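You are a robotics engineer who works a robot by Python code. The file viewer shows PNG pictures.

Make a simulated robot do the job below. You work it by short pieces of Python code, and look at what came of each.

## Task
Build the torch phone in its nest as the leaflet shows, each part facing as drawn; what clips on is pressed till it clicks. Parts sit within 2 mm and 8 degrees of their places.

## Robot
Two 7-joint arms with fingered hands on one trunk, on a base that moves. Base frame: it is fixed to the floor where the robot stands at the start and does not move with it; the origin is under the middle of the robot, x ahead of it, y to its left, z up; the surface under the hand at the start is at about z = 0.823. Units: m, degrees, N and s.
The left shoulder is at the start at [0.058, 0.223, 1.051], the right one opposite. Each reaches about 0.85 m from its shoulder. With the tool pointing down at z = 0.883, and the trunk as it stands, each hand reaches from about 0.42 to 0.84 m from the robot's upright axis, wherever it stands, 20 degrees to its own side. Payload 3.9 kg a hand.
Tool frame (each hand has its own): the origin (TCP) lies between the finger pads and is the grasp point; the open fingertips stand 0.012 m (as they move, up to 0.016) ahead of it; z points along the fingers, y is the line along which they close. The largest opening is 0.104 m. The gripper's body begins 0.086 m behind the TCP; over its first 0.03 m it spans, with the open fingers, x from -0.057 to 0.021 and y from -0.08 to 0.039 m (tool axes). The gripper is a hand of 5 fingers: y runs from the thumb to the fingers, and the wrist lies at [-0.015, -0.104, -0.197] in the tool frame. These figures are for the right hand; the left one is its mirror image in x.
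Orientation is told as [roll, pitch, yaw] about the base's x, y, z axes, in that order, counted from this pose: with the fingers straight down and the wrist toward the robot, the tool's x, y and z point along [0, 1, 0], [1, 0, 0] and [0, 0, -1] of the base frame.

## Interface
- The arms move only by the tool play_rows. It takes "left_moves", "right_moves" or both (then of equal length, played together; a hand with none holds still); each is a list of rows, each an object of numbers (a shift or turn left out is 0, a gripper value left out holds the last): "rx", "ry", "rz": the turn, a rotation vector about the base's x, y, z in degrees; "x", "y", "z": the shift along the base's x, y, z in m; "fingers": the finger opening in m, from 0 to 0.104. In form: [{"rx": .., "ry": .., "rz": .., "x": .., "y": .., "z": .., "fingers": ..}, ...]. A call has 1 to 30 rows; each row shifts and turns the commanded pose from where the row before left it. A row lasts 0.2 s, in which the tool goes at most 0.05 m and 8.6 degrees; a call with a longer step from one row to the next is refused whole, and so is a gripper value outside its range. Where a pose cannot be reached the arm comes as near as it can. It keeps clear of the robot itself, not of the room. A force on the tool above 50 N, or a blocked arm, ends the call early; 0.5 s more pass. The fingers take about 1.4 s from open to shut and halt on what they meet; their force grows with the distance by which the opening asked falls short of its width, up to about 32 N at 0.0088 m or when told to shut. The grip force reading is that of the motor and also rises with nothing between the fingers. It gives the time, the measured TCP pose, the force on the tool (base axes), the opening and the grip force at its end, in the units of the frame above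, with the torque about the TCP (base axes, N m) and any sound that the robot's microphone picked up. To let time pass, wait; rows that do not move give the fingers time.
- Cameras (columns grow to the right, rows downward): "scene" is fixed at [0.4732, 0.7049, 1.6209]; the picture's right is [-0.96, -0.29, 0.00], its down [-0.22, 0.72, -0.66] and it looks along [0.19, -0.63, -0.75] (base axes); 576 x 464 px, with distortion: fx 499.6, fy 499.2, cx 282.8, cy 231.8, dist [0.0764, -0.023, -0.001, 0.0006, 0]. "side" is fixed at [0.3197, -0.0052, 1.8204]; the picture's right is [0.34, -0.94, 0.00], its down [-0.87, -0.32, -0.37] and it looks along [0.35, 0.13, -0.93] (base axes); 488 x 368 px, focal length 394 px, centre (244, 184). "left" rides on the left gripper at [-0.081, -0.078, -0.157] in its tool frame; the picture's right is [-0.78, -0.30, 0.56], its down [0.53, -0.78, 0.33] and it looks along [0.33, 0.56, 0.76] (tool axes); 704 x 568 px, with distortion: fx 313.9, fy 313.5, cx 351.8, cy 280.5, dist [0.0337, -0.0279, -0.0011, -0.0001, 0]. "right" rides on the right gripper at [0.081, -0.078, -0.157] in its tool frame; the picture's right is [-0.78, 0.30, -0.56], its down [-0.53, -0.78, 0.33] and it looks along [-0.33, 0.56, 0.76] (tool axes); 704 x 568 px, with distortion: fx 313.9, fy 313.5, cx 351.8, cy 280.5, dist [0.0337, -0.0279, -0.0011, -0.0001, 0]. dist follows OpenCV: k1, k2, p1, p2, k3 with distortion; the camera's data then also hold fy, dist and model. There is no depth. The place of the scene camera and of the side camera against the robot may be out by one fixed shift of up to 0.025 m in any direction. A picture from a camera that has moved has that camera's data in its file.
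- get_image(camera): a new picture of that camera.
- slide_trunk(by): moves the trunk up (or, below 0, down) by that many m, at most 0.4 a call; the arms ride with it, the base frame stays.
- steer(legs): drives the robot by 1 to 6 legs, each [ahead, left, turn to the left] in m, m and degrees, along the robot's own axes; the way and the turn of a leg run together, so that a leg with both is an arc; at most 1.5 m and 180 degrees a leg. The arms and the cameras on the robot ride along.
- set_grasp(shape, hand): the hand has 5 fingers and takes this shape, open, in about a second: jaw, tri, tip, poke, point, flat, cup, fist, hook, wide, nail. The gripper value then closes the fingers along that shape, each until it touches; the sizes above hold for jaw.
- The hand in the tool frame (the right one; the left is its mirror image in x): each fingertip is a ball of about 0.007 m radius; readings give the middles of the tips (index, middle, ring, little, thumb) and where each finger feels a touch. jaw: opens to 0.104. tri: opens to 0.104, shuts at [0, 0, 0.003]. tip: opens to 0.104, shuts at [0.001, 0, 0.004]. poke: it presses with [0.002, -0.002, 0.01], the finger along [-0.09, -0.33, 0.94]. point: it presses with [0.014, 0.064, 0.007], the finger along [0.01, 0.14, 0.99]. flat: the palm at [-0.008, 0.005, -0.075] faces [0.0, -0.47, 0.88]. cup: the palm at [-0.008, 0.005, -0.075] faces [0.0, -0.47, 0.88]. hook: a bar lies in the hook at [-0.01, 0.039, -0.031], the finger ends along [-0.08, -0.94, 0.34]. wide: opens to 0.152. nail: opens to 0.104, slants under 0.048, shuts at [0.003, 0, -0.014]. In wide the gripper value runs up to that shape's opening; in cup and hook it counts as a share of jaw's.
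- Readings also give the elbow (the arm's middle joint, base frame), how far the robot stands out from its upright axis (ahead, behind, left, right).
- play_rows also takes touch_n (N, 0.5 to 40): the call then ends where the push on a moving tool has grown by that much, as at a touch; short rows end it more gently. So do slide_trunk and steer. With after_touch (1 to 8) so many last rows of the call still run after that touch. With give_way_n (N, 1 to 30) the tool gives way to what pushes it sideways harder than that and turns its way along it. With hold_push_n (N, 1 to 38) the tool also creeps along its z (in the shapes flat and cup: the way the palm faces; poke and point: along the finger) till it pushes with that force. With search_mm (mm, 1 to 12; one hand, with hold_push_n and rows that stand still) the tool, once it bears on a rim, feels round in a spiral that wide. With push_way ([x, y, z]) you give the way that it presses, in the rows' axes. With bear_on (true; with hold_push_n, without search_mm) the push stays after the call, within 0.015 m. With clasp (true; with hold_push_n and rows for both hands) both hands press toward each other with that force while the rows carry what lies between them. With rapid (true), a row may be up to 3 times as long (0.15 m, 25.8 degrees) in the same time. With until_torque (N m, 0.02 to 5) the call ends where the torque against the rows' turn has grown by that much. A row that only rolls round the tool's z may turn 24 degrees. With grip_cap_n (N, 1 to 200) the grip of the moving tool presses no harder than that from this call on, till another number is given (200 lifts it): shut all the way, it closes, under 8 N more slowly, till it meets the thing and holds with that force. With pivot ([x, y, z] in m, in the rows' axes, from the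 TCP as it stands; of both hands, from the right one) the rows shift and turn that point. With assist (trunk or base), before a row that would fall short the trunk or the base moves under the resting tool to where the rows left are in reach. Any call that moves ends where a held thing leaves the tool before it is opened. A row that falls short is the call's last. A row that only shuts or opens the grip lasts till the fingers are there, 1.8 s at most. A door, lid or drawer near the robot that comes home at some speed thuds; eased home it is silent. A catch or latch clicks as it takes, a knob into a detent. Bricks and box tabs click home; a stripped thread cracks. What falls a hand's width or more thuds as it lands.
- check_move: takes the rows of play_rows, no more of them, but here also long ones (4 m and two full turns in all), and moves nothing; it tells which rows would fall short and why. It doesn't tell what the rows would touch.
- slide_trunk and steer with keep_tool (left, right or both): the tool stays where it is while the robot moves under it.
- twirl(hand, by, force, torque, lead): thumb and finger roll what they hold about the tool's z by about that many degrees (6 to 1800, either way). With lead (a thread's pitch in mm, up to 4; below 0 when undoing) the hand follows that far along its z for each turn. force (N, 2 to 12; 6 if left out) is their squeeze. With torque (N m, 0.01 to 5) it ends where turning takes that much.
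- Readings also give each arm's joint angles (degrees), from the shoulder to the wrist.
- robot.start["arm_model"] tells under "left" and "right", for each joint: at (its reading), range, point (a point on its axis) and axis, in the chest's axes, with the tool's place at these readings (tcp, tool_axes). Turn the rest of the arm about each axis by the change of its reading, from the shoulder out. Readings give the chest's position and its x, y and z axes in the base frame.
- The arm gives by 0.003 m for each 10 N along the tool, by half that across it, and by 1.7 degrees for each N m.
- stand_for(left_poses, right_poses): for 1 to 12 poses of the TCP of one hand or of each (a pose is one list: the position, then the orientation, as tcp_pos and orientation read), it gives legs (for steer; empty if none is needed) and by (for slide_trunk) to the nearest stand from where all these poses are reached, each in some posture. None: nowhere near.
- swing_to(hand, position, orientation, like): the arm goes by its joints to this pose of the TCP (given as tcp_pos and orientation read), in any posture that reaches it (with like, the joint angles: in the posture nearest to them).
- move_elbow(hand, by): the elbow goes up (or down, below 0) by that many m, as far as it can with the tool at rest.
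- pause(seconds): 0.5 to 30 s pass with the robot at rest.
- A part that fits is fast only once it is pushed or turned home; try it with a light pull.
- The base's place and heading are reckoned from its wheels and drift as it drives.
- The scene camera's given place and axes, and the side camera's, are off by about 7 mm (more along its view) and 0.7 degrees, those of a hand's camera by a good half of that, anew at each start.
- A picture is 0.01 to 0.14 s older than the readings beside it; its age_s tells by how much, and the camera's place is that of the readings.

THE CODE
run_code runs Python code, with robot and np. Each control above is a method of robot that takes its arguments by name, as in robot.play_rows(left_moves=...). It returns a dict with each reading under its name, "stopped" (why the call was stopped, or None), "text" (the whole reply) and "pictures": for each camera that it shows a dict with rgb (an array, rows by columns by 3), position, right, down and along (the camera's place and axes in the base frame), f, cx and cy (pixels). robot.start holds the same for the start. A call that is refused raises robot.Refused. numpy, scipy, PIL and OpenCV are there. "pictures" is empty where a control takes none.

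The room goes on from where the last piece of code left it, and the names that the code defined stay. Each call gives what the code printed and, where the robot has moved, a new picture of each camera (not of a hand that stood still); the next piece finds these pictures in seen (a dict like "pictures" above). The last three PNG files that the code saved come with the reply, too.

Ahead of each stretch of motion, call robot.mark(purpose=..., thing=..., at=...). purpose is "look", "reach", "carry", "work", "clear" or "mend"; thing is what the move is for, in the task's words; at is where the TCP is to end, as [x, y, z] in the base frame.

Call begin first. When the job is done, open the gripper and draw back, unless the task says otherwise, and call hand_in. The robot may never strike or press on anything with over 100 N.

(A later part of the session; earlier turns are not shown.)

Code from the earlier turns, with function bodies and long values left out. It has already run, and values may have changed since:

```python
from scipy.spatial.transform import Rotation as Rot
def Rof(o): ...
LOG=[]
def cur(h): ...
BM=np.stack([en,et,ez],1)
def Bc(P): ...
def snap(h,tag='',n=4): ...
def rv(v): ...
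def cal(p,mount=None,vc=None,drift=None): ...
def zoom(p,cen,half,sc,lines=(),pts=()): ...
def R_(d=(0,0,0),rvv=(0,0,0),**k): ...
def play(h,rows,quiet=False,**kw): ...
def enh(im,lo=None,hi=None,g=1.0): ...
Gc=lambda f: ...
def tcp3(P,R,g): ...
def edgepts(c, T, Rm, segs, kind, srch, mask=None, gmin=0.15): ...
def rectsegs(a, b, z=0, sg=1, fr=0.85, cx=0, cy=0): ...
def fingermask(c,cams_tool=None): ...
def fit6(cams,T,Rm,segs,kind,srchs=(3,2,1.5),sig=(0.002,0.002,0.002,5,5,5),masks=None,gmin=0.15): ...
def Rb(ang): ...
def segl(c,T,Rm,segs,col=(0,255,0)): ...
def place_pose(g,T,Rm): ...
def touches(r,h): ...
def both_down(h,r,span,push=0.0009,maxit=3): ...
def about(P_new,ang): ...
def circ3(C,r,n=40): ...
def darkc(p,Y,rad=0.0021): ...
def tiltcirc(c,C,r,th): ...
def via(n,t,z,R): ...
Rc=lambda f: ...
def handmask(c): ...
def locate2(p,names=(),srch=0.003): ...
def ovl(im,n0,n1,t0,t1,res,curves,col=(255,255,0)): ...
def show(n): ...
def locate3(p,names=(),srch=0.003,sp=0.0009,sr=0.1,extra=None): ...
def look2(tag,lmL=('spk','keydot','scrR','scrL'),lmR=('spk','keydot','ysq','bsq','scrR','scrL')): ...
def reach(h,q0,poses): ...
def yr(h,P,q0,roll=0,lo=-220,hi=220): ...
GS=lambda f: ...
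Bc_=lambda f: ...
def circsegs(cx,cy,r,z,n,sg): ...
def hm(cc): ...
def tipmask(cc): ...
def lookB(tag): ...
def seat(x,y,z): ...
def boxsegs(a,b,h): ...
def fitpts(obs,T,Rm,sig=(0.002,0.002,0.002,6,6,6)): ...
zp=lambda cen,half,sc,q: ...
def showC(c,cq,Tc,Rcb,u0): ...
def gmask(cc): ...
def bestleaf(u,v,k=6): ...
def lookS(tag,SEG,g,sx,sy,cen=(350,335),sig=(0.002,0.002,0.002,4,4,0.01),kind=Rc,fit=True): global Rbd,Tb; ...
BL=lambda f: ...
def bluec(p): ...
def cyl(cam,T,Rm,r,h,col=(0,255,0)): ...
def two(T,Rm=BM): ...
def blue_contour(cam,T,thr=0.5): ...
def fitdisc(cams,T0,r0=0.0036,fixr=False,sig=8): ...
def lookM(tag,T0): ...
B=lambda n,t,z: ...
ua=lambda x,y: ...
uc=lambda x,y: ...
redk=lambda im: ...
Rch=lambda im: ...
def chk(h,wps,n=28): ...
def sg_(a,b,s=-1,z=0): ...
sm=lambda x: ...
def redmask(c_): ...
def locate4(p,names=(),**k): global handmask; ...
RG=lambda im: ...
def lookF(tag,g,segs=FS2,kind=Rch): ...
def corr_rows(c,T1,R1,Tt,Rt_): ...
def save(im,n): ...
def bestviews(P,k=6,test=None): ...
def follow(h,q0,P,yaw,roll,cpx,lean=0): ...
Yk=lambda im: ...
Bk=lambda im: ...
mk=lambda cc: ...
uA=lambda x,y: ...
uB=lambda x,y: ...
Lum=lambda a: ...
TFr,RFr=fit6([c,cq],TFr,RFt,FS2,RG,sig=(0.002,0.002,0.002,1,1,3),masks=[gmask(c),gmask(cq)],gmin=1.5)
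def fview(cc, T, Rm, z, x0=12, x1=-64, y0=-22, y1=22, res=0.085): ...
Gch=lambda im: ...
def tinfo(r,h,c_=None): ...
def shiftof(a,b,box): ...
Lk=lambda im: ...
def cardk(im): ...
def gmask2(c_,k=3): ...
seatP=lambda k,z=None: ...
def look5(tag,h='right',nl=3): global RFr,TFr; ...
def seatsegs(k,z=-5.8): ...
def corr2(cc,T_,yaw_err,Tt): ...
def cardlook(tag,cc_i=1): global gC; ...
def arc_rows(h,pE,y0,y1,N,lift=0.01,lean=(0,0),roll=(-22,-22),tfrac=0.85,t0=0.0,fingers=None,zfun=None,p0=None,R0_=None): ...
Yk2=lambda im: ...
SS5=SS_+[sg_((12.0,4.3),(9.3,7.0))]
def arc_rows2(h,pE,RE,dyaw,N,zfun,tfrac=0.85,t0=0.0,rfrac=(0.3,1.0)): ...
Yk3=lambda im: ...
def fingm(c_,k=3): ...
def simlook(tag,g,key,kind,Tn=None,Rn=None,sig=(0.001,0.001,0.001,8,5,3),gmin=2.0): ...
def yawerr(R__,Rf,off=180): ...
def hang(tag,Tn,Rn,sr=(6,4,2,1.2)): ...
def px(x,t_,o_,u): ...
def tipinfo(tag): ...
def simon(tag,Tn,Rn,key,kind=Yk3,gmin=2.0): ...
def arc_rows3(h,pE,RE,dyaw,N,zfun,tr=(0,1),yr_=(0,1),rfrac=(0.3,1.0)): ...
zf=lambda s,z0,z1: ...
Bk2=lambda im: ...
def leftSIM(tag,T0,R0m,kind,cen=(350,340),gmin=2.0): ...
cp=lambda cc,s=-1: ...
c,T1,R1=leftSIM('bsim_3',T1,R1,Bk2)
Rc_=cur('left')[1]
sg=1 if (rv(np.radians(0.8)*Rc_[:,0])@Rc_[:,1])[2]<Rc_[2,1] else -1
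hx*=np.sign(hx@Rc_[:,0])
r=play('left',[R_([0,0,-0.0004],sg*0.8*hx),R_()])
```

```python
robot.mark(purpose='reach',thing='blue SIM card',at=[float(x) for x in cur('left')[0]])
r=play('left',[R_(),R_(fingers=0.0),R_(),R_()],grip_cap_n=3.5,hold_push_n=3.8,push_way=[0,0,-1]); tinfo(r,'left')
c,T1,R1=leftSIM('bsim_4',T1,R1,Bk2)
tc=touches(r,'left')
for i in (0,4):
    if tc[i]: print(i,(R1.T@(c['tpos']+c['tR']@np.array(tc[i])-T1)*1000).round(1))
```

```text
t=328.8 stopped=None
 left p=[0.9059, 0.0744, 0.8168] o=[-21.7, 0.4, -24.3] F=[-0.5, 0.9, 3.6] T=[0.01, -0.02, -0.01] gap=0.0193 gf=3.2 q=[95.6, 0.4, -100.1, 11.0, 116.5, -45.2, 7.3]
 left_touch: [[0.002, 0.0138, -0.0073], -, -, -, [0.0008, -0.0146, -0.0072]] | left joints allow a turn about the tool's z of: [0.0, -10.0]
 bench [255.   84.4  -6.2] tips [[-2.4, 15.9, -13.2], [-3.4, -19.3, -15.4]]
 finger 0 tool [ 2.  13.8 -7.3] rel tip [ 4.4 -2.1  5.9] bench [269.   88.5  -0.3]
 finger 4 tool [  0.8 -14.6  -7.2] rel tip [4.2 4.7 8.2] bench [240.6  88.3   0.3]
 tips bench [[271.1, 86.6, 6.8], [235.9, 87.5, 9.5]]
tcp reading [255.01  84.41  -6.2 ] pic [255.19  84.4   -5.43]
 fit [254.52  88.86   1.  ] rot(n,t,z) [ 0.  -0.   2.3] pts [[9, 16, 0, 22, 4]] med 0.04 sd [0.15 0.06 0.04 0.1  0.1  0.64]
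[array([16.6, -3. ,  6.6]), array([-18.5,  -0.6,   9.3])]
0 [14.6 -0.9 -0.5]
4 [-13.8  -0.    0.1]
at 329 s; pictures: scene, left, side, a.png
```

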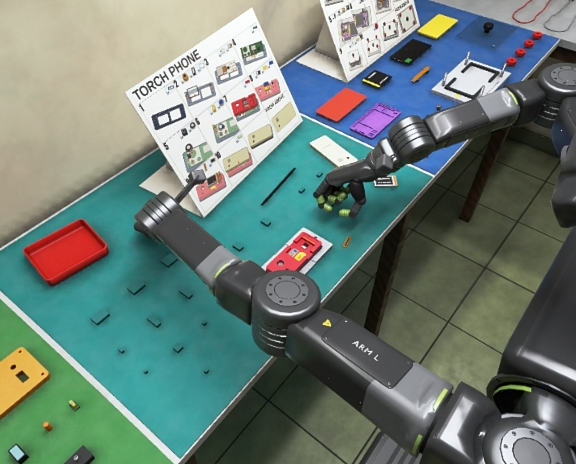

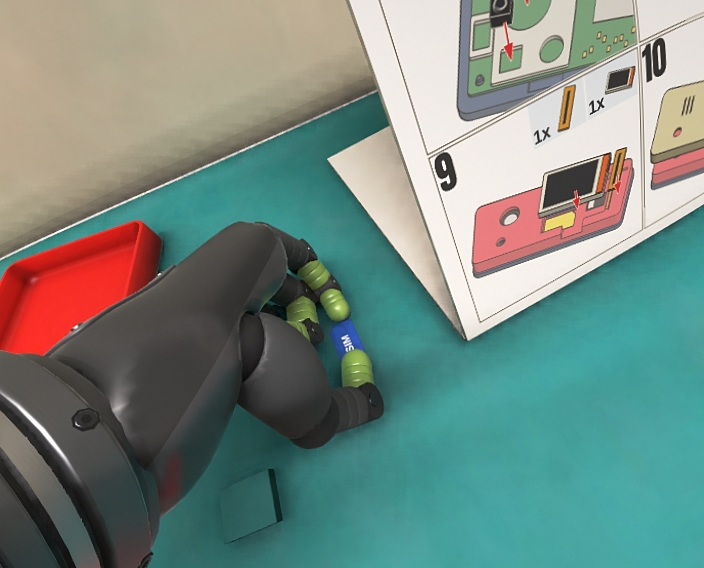

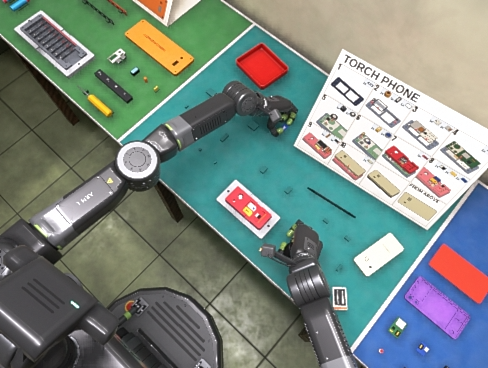

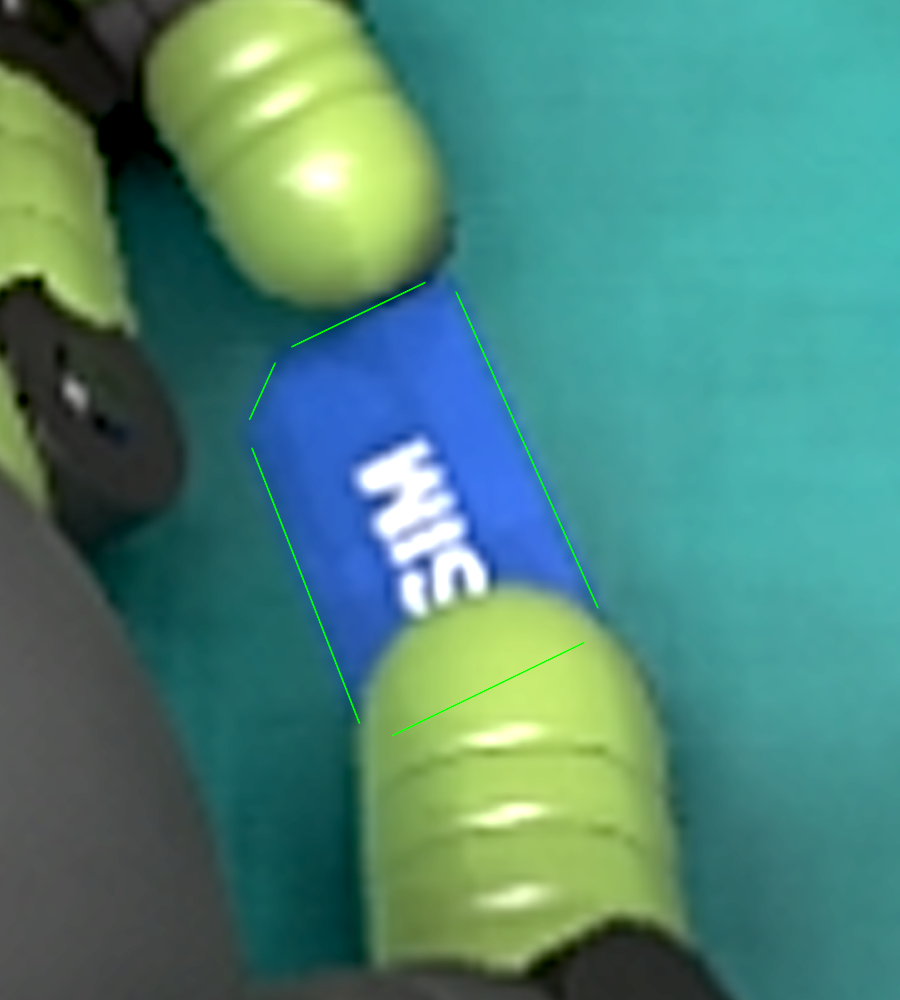

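```python
Tq=seatP('bsim',2.0)
robot.mark(purpose='carry',thing='blue SIM card',at=[float(x) for x in Tq])
gB0=(c['tR'].T@(T1-c['tpos']),c['tR'].T@R1); print(gB0[0]*1000)
r=play('left',[R_([0,0,0.002]),R_([0,0,0.003]),R_()],grip_cap_n=2.4); tinfo(r,'left')
def heldL(tag,g,segs,kind,sig=(0.001,0.001,0.001,8,5,4),cen=(350,340),h='left',half=(45,50)):
    p=snap(h,tag,n=4); c=cal(p); Tn=c['tpos']+c['tR']@g[0]; Rn=c['tR']@g[1]
    print('rigid',(Bc(Tn)*1000).round(2),Rot.from_matrix(BM.T@Rn).as_euler('xyz',degrees=True).round(1))
    T_,R__=fit6([c],Tn,Rn,segs,kind,srchs=(4,2,1.2),sig=sig,masks=[fingm(c)&(c['rgb'][...,0]>70)],gmin=2.0)
    save(enh(zoom(c,cen,half,450/half[0],segl(c,T_,R__,segs)+segl(c,Tn,Rn,segs,(255,0,0))),g=0.8),'a.png'); return c,T_,R__
c,T2,R2=heldL('bsim_5',gB0,SS5,Bk2)
```

```text
[ 1.7496 -0.8549 -7.6156]
t=329.9 stopped=None
 left p=[0.9045, 0.0748, 0.8201] o=[-21.7, 0.5, -24.6] F=[-0.2, -0.5, -1.1] T=[0.0, -0.01, -0.01] gap=0.0183 gf=2.3 q=[96.0, 1.0, -100.3, 12.5, 116.0, -45.1, 8.4]
 left_touch: [[0.0013, 0.0115, -0.0068], -, -, -, [0.0011, -0.0132, -0.008]] | left joints allow a turn about the tool's z of: [0.0, -10.0]
 bench [253.6  84.2  -2.9] tips [[-3.2, 17.6, -12.9], [-3.4, -19.3, -15.4]]
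 finger 0 tool [ 1.3 11.5 -6.8] rel tip [ 4.5 -6.1  6.1] bench [265.2  87.5   2.8]
 finger 4 tool [  1.1 -13.2  -8. ] rel tip [4.5 6.1 7.4] bench [240.6  88.7   4.2]
 tips bench [[271.3, 85.4, 10.1], [234.5, 87.5, 12.8]]
rigid [254.03  88.8    3.52] [0.1 0.1 2.1]
 fit [254.33  88.34   4.01] rot(n,t,z) [-2.7  4.4  1.2] pts [[9, 16, 0, 22, 4]] med 0.06 sd [1.48 0.16 1.6  2.9  9.65 1.19]
at 330 s; pictures: scene, side, a.png
```

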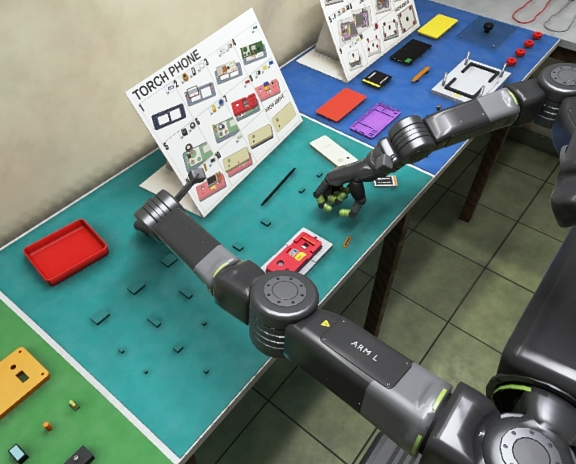

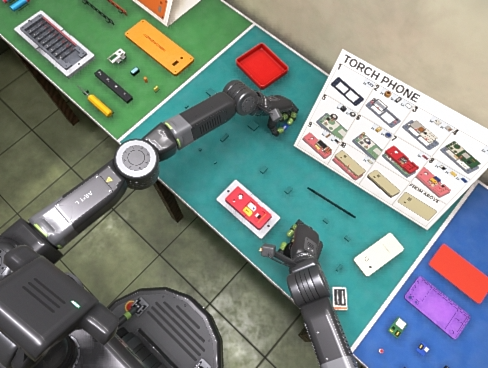

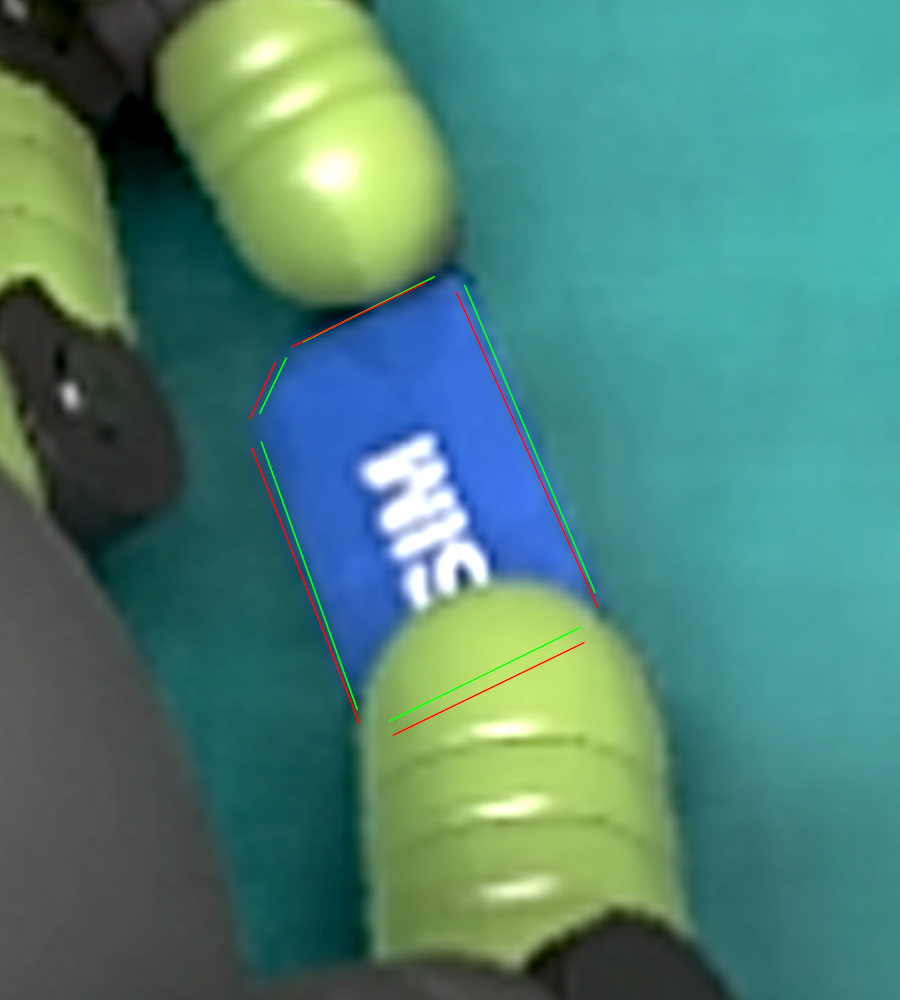

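```python
Tn=c['tpos']+c['tR']@gB0[0]; Rn=rv([0,0,np.radians(-0.9)])@c['tR']@gB0[1]
gB=(c['tR'].T@(Tn+B(0.2,-0.4,0.3)-c['tpos']),c['tR'].T@Rn)
Rt_=RFr@rv([0,0,np.pi]); Tt=seatP('bsim',9.0)
pE,RE=place_pose(gB,Tt,Rt_); print(Bc(pE)*1000, Rot.from_matrix(RE@cur('left')[1].T).as_rotvec(degrees=True))
dy=Rot.from_matrix(RE@cur('left')[1].T).as_rotvec(degrees=True)[2]
def zf(s,z0,z1): return z0+(z1-z0)*(0.45*sm(np.clip(s/0.22,0,1))+0.55*sm(np.clip((s-0.45)/0.35,0,1)))
rows=arc_rows3('left',pE,RE,dy,18,zf,tr=(0.03,1),yr_=(0.2,1))
print(robot.check_move(left_moves=rows)['text'][:600])
p,R=cur('left')
for x in rows:
    p=p+[x['x'],x['y'],x['z']]; print((Bc(p)*1000).round(0),end=' ')
```

```text
[-0.1482 -7.5476 26.0301] [ -0.2883   0.3447 -91.485 ]
max step 6.9 0.021
every row is in reach
left fingertips at the last pose, as now bent (base frame): [[0.629, 0.071, 0.862], [0.662, 0.078, 0.895], [0.679, 0.072, 0.895], [0.691, 0.067, 0.896], [0.646, 0.103, 0.864]]
[254.  84.  -2.] [247.  82.   1.] [235.  78.   6.] [222.  73.  10.] [206.  67.  10.] [189.  61.  10.] [171.  54.  10.] [151.  47.  10.] [132.  40.  11.] [112.  33.  14.] [92. 26. 18.] [73. 19. 22.] [56. 13. 25.] [39.  7. 26.] [25.  1. 26.] [12. -3. 26.] [ 4. -6. 26.] [-0. -8. 26.]
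at 330 s; pictures: scene, side
```

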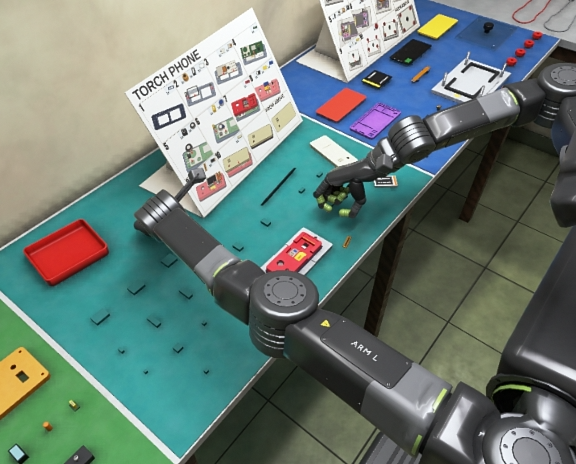

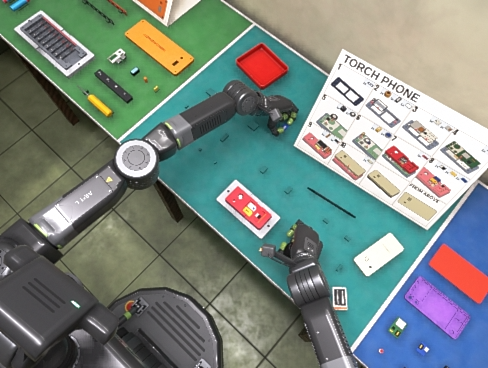

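```python
r=play('left',rows); tinfo(r,'left')
c,cq,Tf,Rf,T_,R__=simlook('bsim_6',gB,'bsim',Bk2); print(yawerr(R__,Rf))
```

```text
t=334.7 stopped=None
 left p=[0.6348, 0.0883, 0.8504] o=[-22.5, 0.2, -115.8] F=[0.0, 0.0, 0.8] T=[-0.05, 0.0, 0.01] gap=0.0183 gf=2.3 q=[95.8, 11.9, -86.6, 52.9, 127.2, -83.1, -48.1]
 left_touch: [[0.001, 0.0123, -0.0064], -, -, -, [0.0012, -0.0131, -0.0061]] | left joints allow a turn about the tool's z of: [20.0, -170.0]
 bench [-0.8 -6.5 27.4] tips [[-2.8, 16.6, -12.8], [-3.6, -18.7, -13.8]]
 finger 0 tool [ 1.  12.3 -6.4] rel tip [ 3.8 -4.3  6.4] bench [  1.9 -19.   32.9]
 finger 4 tool [  1.2 -13.1  -6.1] rel tip [4.8 5.6 7.7] bench [ 3.4  6.4 32.6]
 tips bench [[0.6, -23.2, 40.2], [2.3, 12.0, 41.6]]
locate3 ['scrL'] 246 [ 0.18 -0.9   0.27  0.04 -0.01  0.01] sd [0.05 0.04 0.12] lm res [-0.1  0.3] tcp [ 0.23 -7.15 27.59]
locate3 ['scrR'] 261 [ 0.3  -0.35 -0.28  0.1   0.03  0.02] sd [0.12 0.06 0.28] lm res [0.3 0.4] tcp [ -10.63 -131.54   33.14]
 fit [-4.6  -1.35 23.9 ] rot(n,t,z) [ 0.4  0.  89.8] pts [[34, 78, 21, 9, 0, 23, 1, 3, 3, 3, 3, 0, 0, 0, 0, 0, 0, 0, 2, 2, 2, 2, 2, 2, 2, 2], [36, 64, 27, 38, 15, 22, 2, 2, 2, 2, 2, 2, 0, 0, 0, 0, 0, 2, 2, 2, 2, 2, 2, 2, 2, 2]] med 0.07 sd [0.03 0.04 0.08 0.08 0.18 0.05]
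 fit [ 4.6  -6.39 33.53] rot(n,t,z) [ -0.9   0.1 -92.4] pts [[9, 17, 0, 21, 4], [0, 13, 11, 21, 0]] med 0.08 sd [0.07 0.37 0.18 2.58 1.17 0.76]
prior [-5.39 -8.94 10.42] fit [-5.01 -9.15  9.68] seat (-6.2, -8.7, -6.8) corner z [9.7, 9.6, 9.6, 9.8]
-2.201018180254323
at 335 s; pictures: scene, left, side, a.png
```

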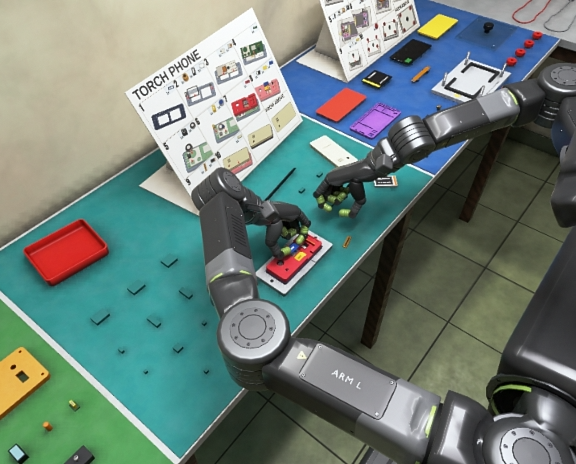

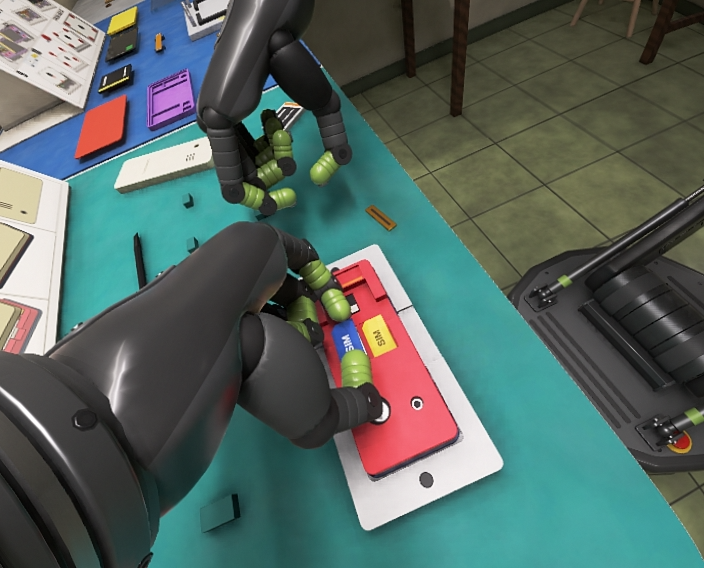

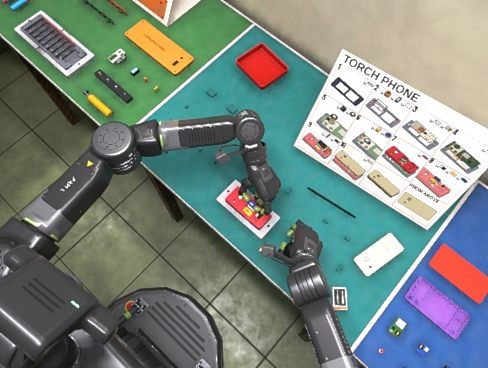

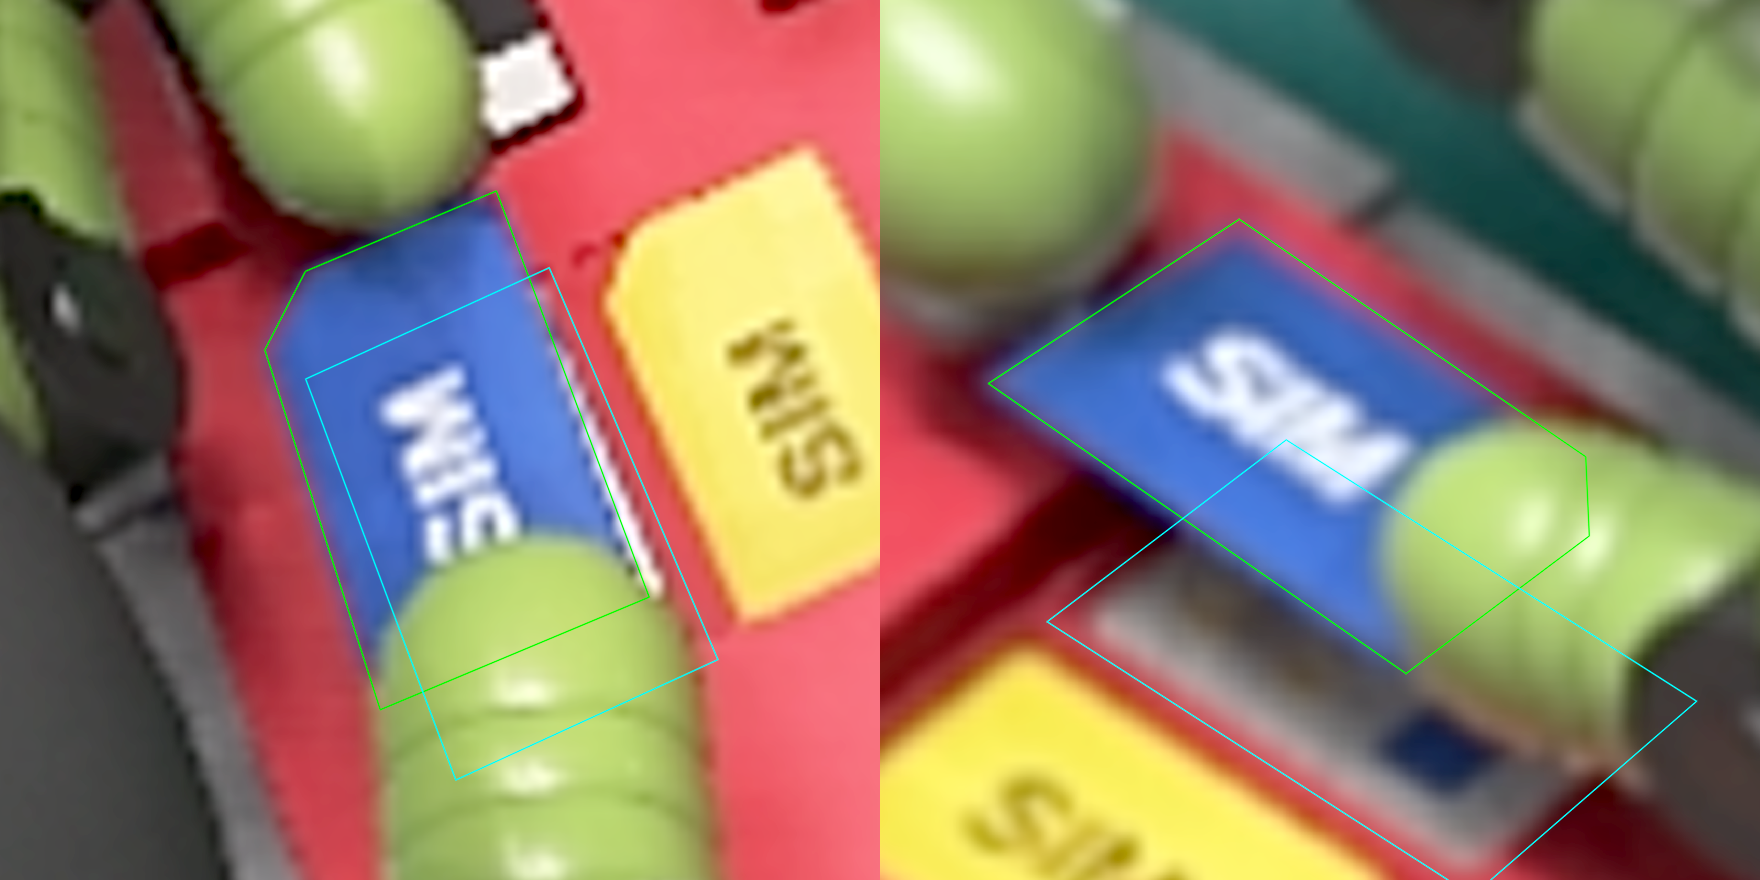

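```python
Tt=Tf+Rf@np.array([-6.2,-8.7,3.0])*1e-3
d,rr=corr2(c,T_,yawerr(R__,Rf),Tt); print(d*1000,rr)
dz=np.array([0,0,d[2]]); dh=d-dz
r=play('left',[R_(dh*0.6+dz*0.3,rr*0.6),R_(dh*0.4+dz*0.4,rr*0.4),R_(dz*0.3),R_()],touch_n=2.5); tinfo(r,'left')
gB=(c['tR'].T@(T_-c['tpos']),c['tR'].T@R__)
c,cq,Tf,Rf,T_,R__=simlook('bsim_7',gB,'bsim',Bk2); print(yawerr(R__,Rf))
```

```text
[-0.9488 -1.0722 -6.68  ] [0.    0.    2.201]
t=335.7 stopped=None
 left p=[0.6328, 0.0867, 0.8423] o=[-22.5, 0.2, -113.8] F=[0.7, -0.1, 0.5] T=[-0.03, 0.02, 0.03] gap=0.0183 gf=2.6 q=[95.0, 12.8, -86.7, 54.8, 126.5, -80.9, -46.3]
 left_touch: [[0.0005, 0.0122, -0.0071], -, -, -, [0.0012, -0.0135, -0.0066]] | left joints allow a turn about the tool's z of: [30.0, -170.0]
 bench [-2.  -8.7 19.3] tips [[-2.8, 16.6, -12.8], [-3.6, -18.7, -13.8]]
 finger 0 tool [ 0.5 12.2 -7.1] rel tip [ 3.3 -4.4  5.7] bench [  0.9 -21.   25.6]
 finger 4 tool [  1.2 -13.5  -6.6] rel tip [4.8 5.2 7.2] bench [ 1.9  4.7 25. ]
 tips bench [[-0.1, -25.4, 32.1], [0.4, 9.9, 33.5]]
locate3 ['scrL'] 266 [ 0.79 -0.46  0.27  0.08 -0.03 -0.03] sd [0.04 0.03 0.1 ] lm res [-0.2  0.2] tcp [-0.99 -8.58 20.  ]
locate3 ['scrR'] 277 [ 0.35 -0.29 -0.39  0.14  0.06  0.05] sd [0.11 0.06 0.29] lm res [0.3 0.4] tcp [ -10.57 -131.56   33.02]
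 fit [-4.61 -1.36 23.87] rot(n,t,z) [ 0.4  0.  89.8] pts [[30, 82, 22, 9, 0, 17, 0, 2, 3, 3, 0, 0, 0, 0, 0, 0, 0, 0, 2, 2, 2, 2, 2, 2, 2, 2], [37, 64, 27, 38, 7, 29, 1, 2, 2, 2, 2, 0, 0, 0, 0, 0, 0, 0, 2, 2, 2, 2, 2, 2, 2, 2]] med 0.06 sd [0.03 0.04 0.08 0.08 0.18 0.05]
 fit [ 3.26 -7.9  26.06] rot(n,t,z) [ -1.4   1.1 -90.2] pts [[8, 17, 0, 20, 4], [0, 13, 8, 21, 0]] med 0.06 sd [0.07 0.34 0.18 2.48 1.09 0.77]
prior [-6.31 -7.97  2.12] fit [-6.52 -7.87  2.24] seat (-6.2, -8.7, -6.8) corner z [2.1, 1.9, 2.4, 2.6]
-0.06046429966454525
at 336 s; pictures: scene, left, side, a.png
```

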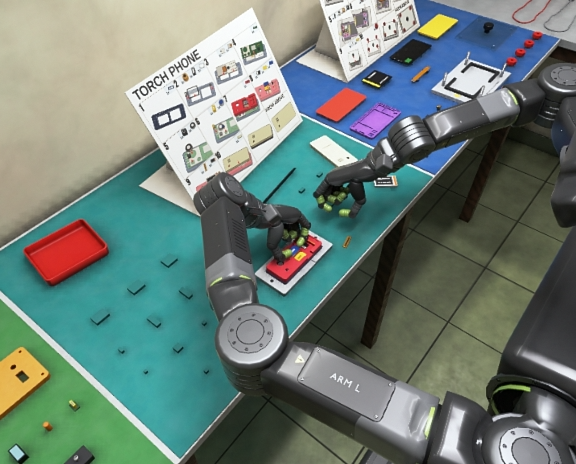

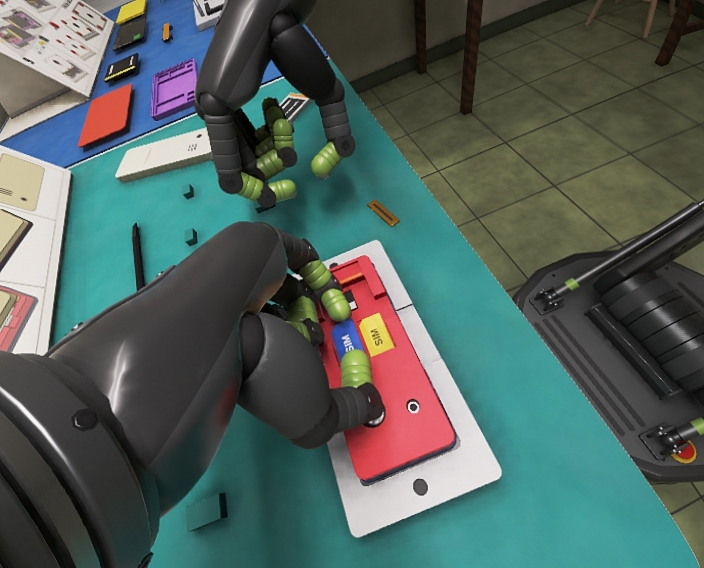

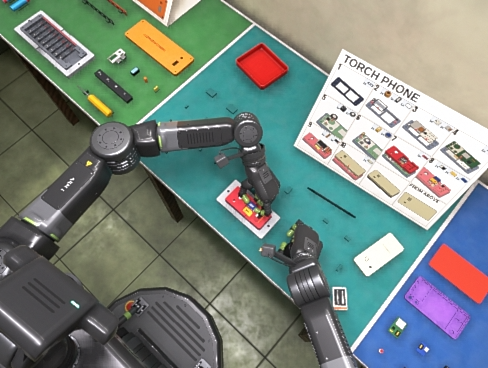

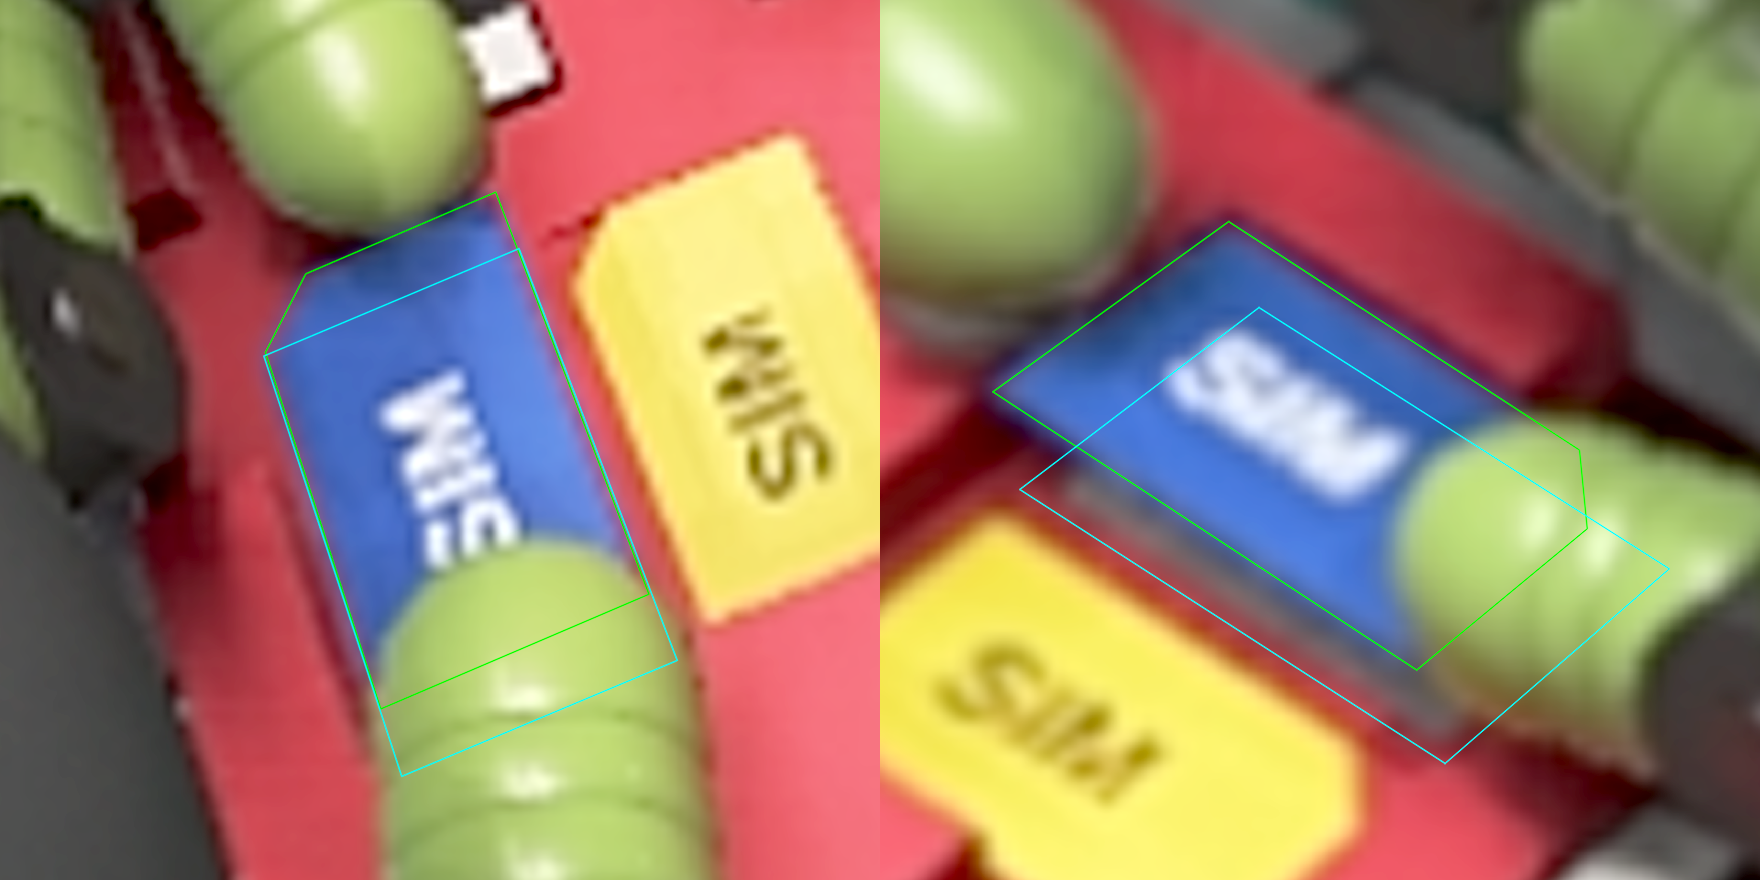

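```python
r=play('left',[R_(B(0.9,0.2,-0.4)),R_(),R_()]); tinfo(r,'left')
gB=(c['tR'].T@(T_-c['tpos']),c['tR'].T@R__)
c,cq,Tf,Rf,T_,R__=simlook('bsim_8',gB,'bsim',Bk2); print(yawerr(R__,Rf))
```

```text
t=336.4 stopped=None
 left p=[0.635, 0.0861, 0.8414] o=[-22.5, 0.2, -113.8] F=[-0.1, 0.8, 0.9] T=[0.02, -0.02, -0.02] gap=0.0183 gf=2.5 q=[94.9, 12.4, -86.6, 53.8, 126.5, -81.2, -46.8]
 left_touch: [[0.0011, 0.0107, -0.0076], -, -, -, [0.0009, -0.014, -0.0076]] | left joints allow a turn about the tool's z of: [20.0, -170.0]
 bench [ 0.3 -8.4 18.4] tips [[-2.8, 16.6, -12.8], [-3.6, -18.7, -13.8]]
 finger 0 tool [ 1.1 10.7 -7.6] rel tip [ 3.9 -5.9  5.2] bench [  3.9 -19.3  25. ]
 finger 4 tool [  0.9 -14.   -7.6] rel tip [4.5 4.7 6.2] bench [ 4.3  5.4 25.1]
 tips bench [[2.2, -25.1, 31.2], [2.6, 10.2, 32.6]]
locate3 ['scrL'] 269 [ 0.06 -1.08  0.59  0.07 -0.01 -0.06] sd [0.04 0.03 0.1 ] lm res [-0.3  0.2] tcp [ 0.84 -8.93 19.08]
locate3 ['scrR'] 265 [ 0.34 -0.29 -0.31  0.11  0.03  0.03] sd [0.12 0.06 0.29] lm res [0.3 0.4] tcp [ -10.67 -131.59   33.16]
 fit [-4.61 -1.38 23.9 ] rot(n,t,z) [ 0.5 -0.  89.8] pts [[34, 82, 22, 10, 0, 23, 0, 3, 3, 3, 2, 0, 0, 0, 0, 0, 0, 0, 2, 2, 2, 2, 2, 2, 2, 2], [40, 64, 27, 36, 6, 24, 1, 2, 2, 2, 2, 1, 0, 0, 0, 0, 0, 0, 2, 2, 2, 2, 2, 2, 2, 2]] med 0.07 sd [0.03 0.03 0.08 0.08 0.19 0.05]
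 fit [ 5.21 -8.14 25.05] rot(n,t,z) [ -1.7   1.1 -90.6] pts [[9, 17, 0, 20, 4], [0, 14, 11, 21, 0]] med 0.09 sd [0.07 0.39 0.19 2.86 1.16 0.78]
prior [-6.84 -9.7   1.32] fit [-6.73 -9.82  1.23] seat (-6.2, -8.7, -6.8) corner z [1.2, 0.8, 1.3, 1.6]
-0.4164731986195136
at 336 s; pictures: scene, side, a.png
```

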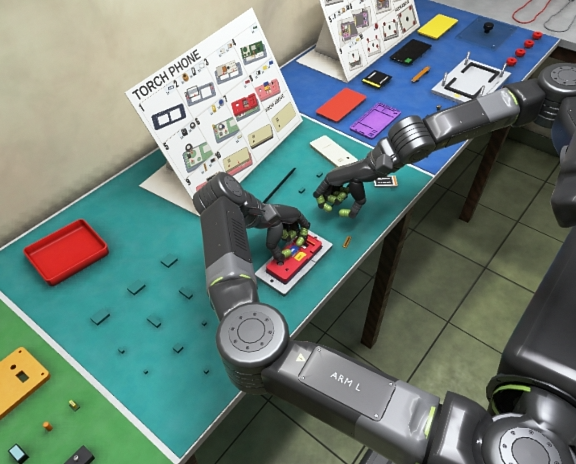

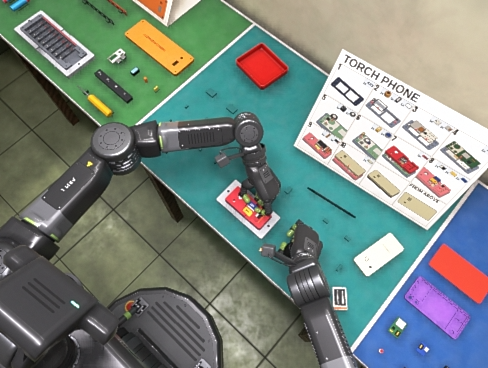

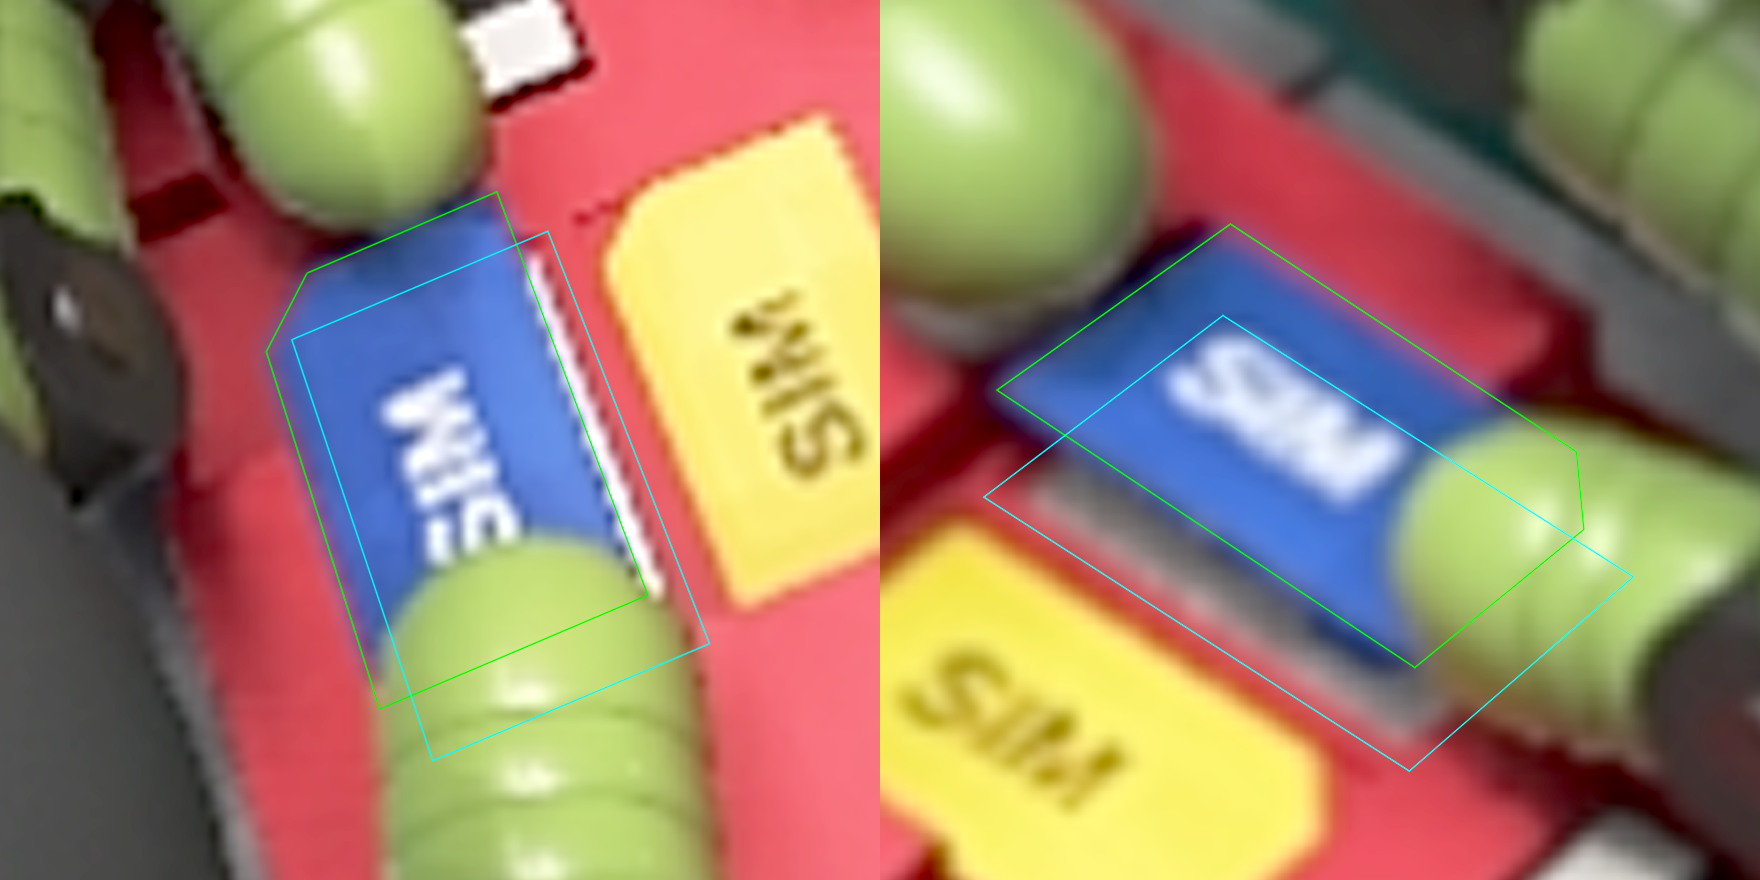

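```python
r=play('left',[R_(B(-0.35,0.35,0)),R_(),R_()]); tinfo(r,'left')
gB=(c['tR'].T@(T_-c['tpos']),c['tR'].T@R__)
c,cq,Tf,Rf,T_,R__=simlook('bsim_9',gB,'bsim',Bk2); print(yawerr(R__,Rf))
```

```text
t=337.1 stopped=None
 left p=[0.6345, 0.0857, 0.8429] o=[-22.5, 0.2, -113.8] F=[-0.7, 0.3, 0.2] T=[0.02, -0.02, -0.03] gap=0.0183 gf=2.1 q=[95.0, 12.5, -86.5, 54.0, 126.5, -81.2, -46.7]
 left_touch: [[0.0014, 0.0128, -0.0064], -, -, -, [0.0002, -0.0136, -0.007]] | left joints allow a turn about the tool's z of: [20.0, -170.0]
 bench [-0.1 -9.  19.9] tips [[-2.8, 16.6, -12.8], [-3.6, -18.7, -13.8]]
 finger 0 tool [ 1.4 12.8 -6.4] rel tip [ 4.2 -3.8  6.4] bench [  3.4 -21.9  25.2]
 finger 4 tool [  0.2 -13.6  -7. ] rel tip [3.8 5.1 6.8] bench [ 3.1  4.5 26.3]
 tips bench [[1.9, -25.7, 32.7], [2.3, 9.6, 34.1]]
locate3 ['scrL'] 266 [-0.08 -0.08 -0.    0.04 -0.   -0.08] sd [0.04 0.03 0.1 ] lm res [-0.2  0.2] tcp [ 0.74 -8.26 19.91]
locate3 ['scrR'] 266 [ 0.29 -0.31 -0.32  0.11  0.03  0.03] sd [0.11 0.06 0.29] lm res [0.3 0.4] tcp [ -10.64 -131.56   33.1 ]
 fit [-4.61 -1.36 23.9 ] rot(n,t,z) [ 0.4 -0.  89.8] pts [[33, 82, 22, 10, 0, 23, 0, 3, 3, 3, 2, 0, 0, 0, 0, 0, 0, 0, 2, 2, 2, 2, 2, 2, 2, 2], [38, 64, 27, 38, 8, 24, 1, 2, 2, 2, 2, 1, 0, 0, 0, 0, 0, 0, 2, 2, 2, 2, 2, 2, 2, 2]] med 0.07 sd [0.03 0.04 0.08 0.08 0.19 0.05]
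 fit [ 5.13 -7.54 25.76] rot(n,t,z) [ -1.7   0.5 -90.6] pts [[9, 17, 0, 21, 4], [0, 13, 7, 20, 0]] med 0.08 sd [0.07 0.37 0.21 2.63 1.14 0.75]
prior [-6.08 -9.72  2.06] fit [-6.15 -9.74  1.94] seat (-6.2, -8.7, -6.8) corner z [2.0, 1.7, 1.9, 2.2]
-0.44951791166678845
at 337 s; pictures: scene, side, a.png
```

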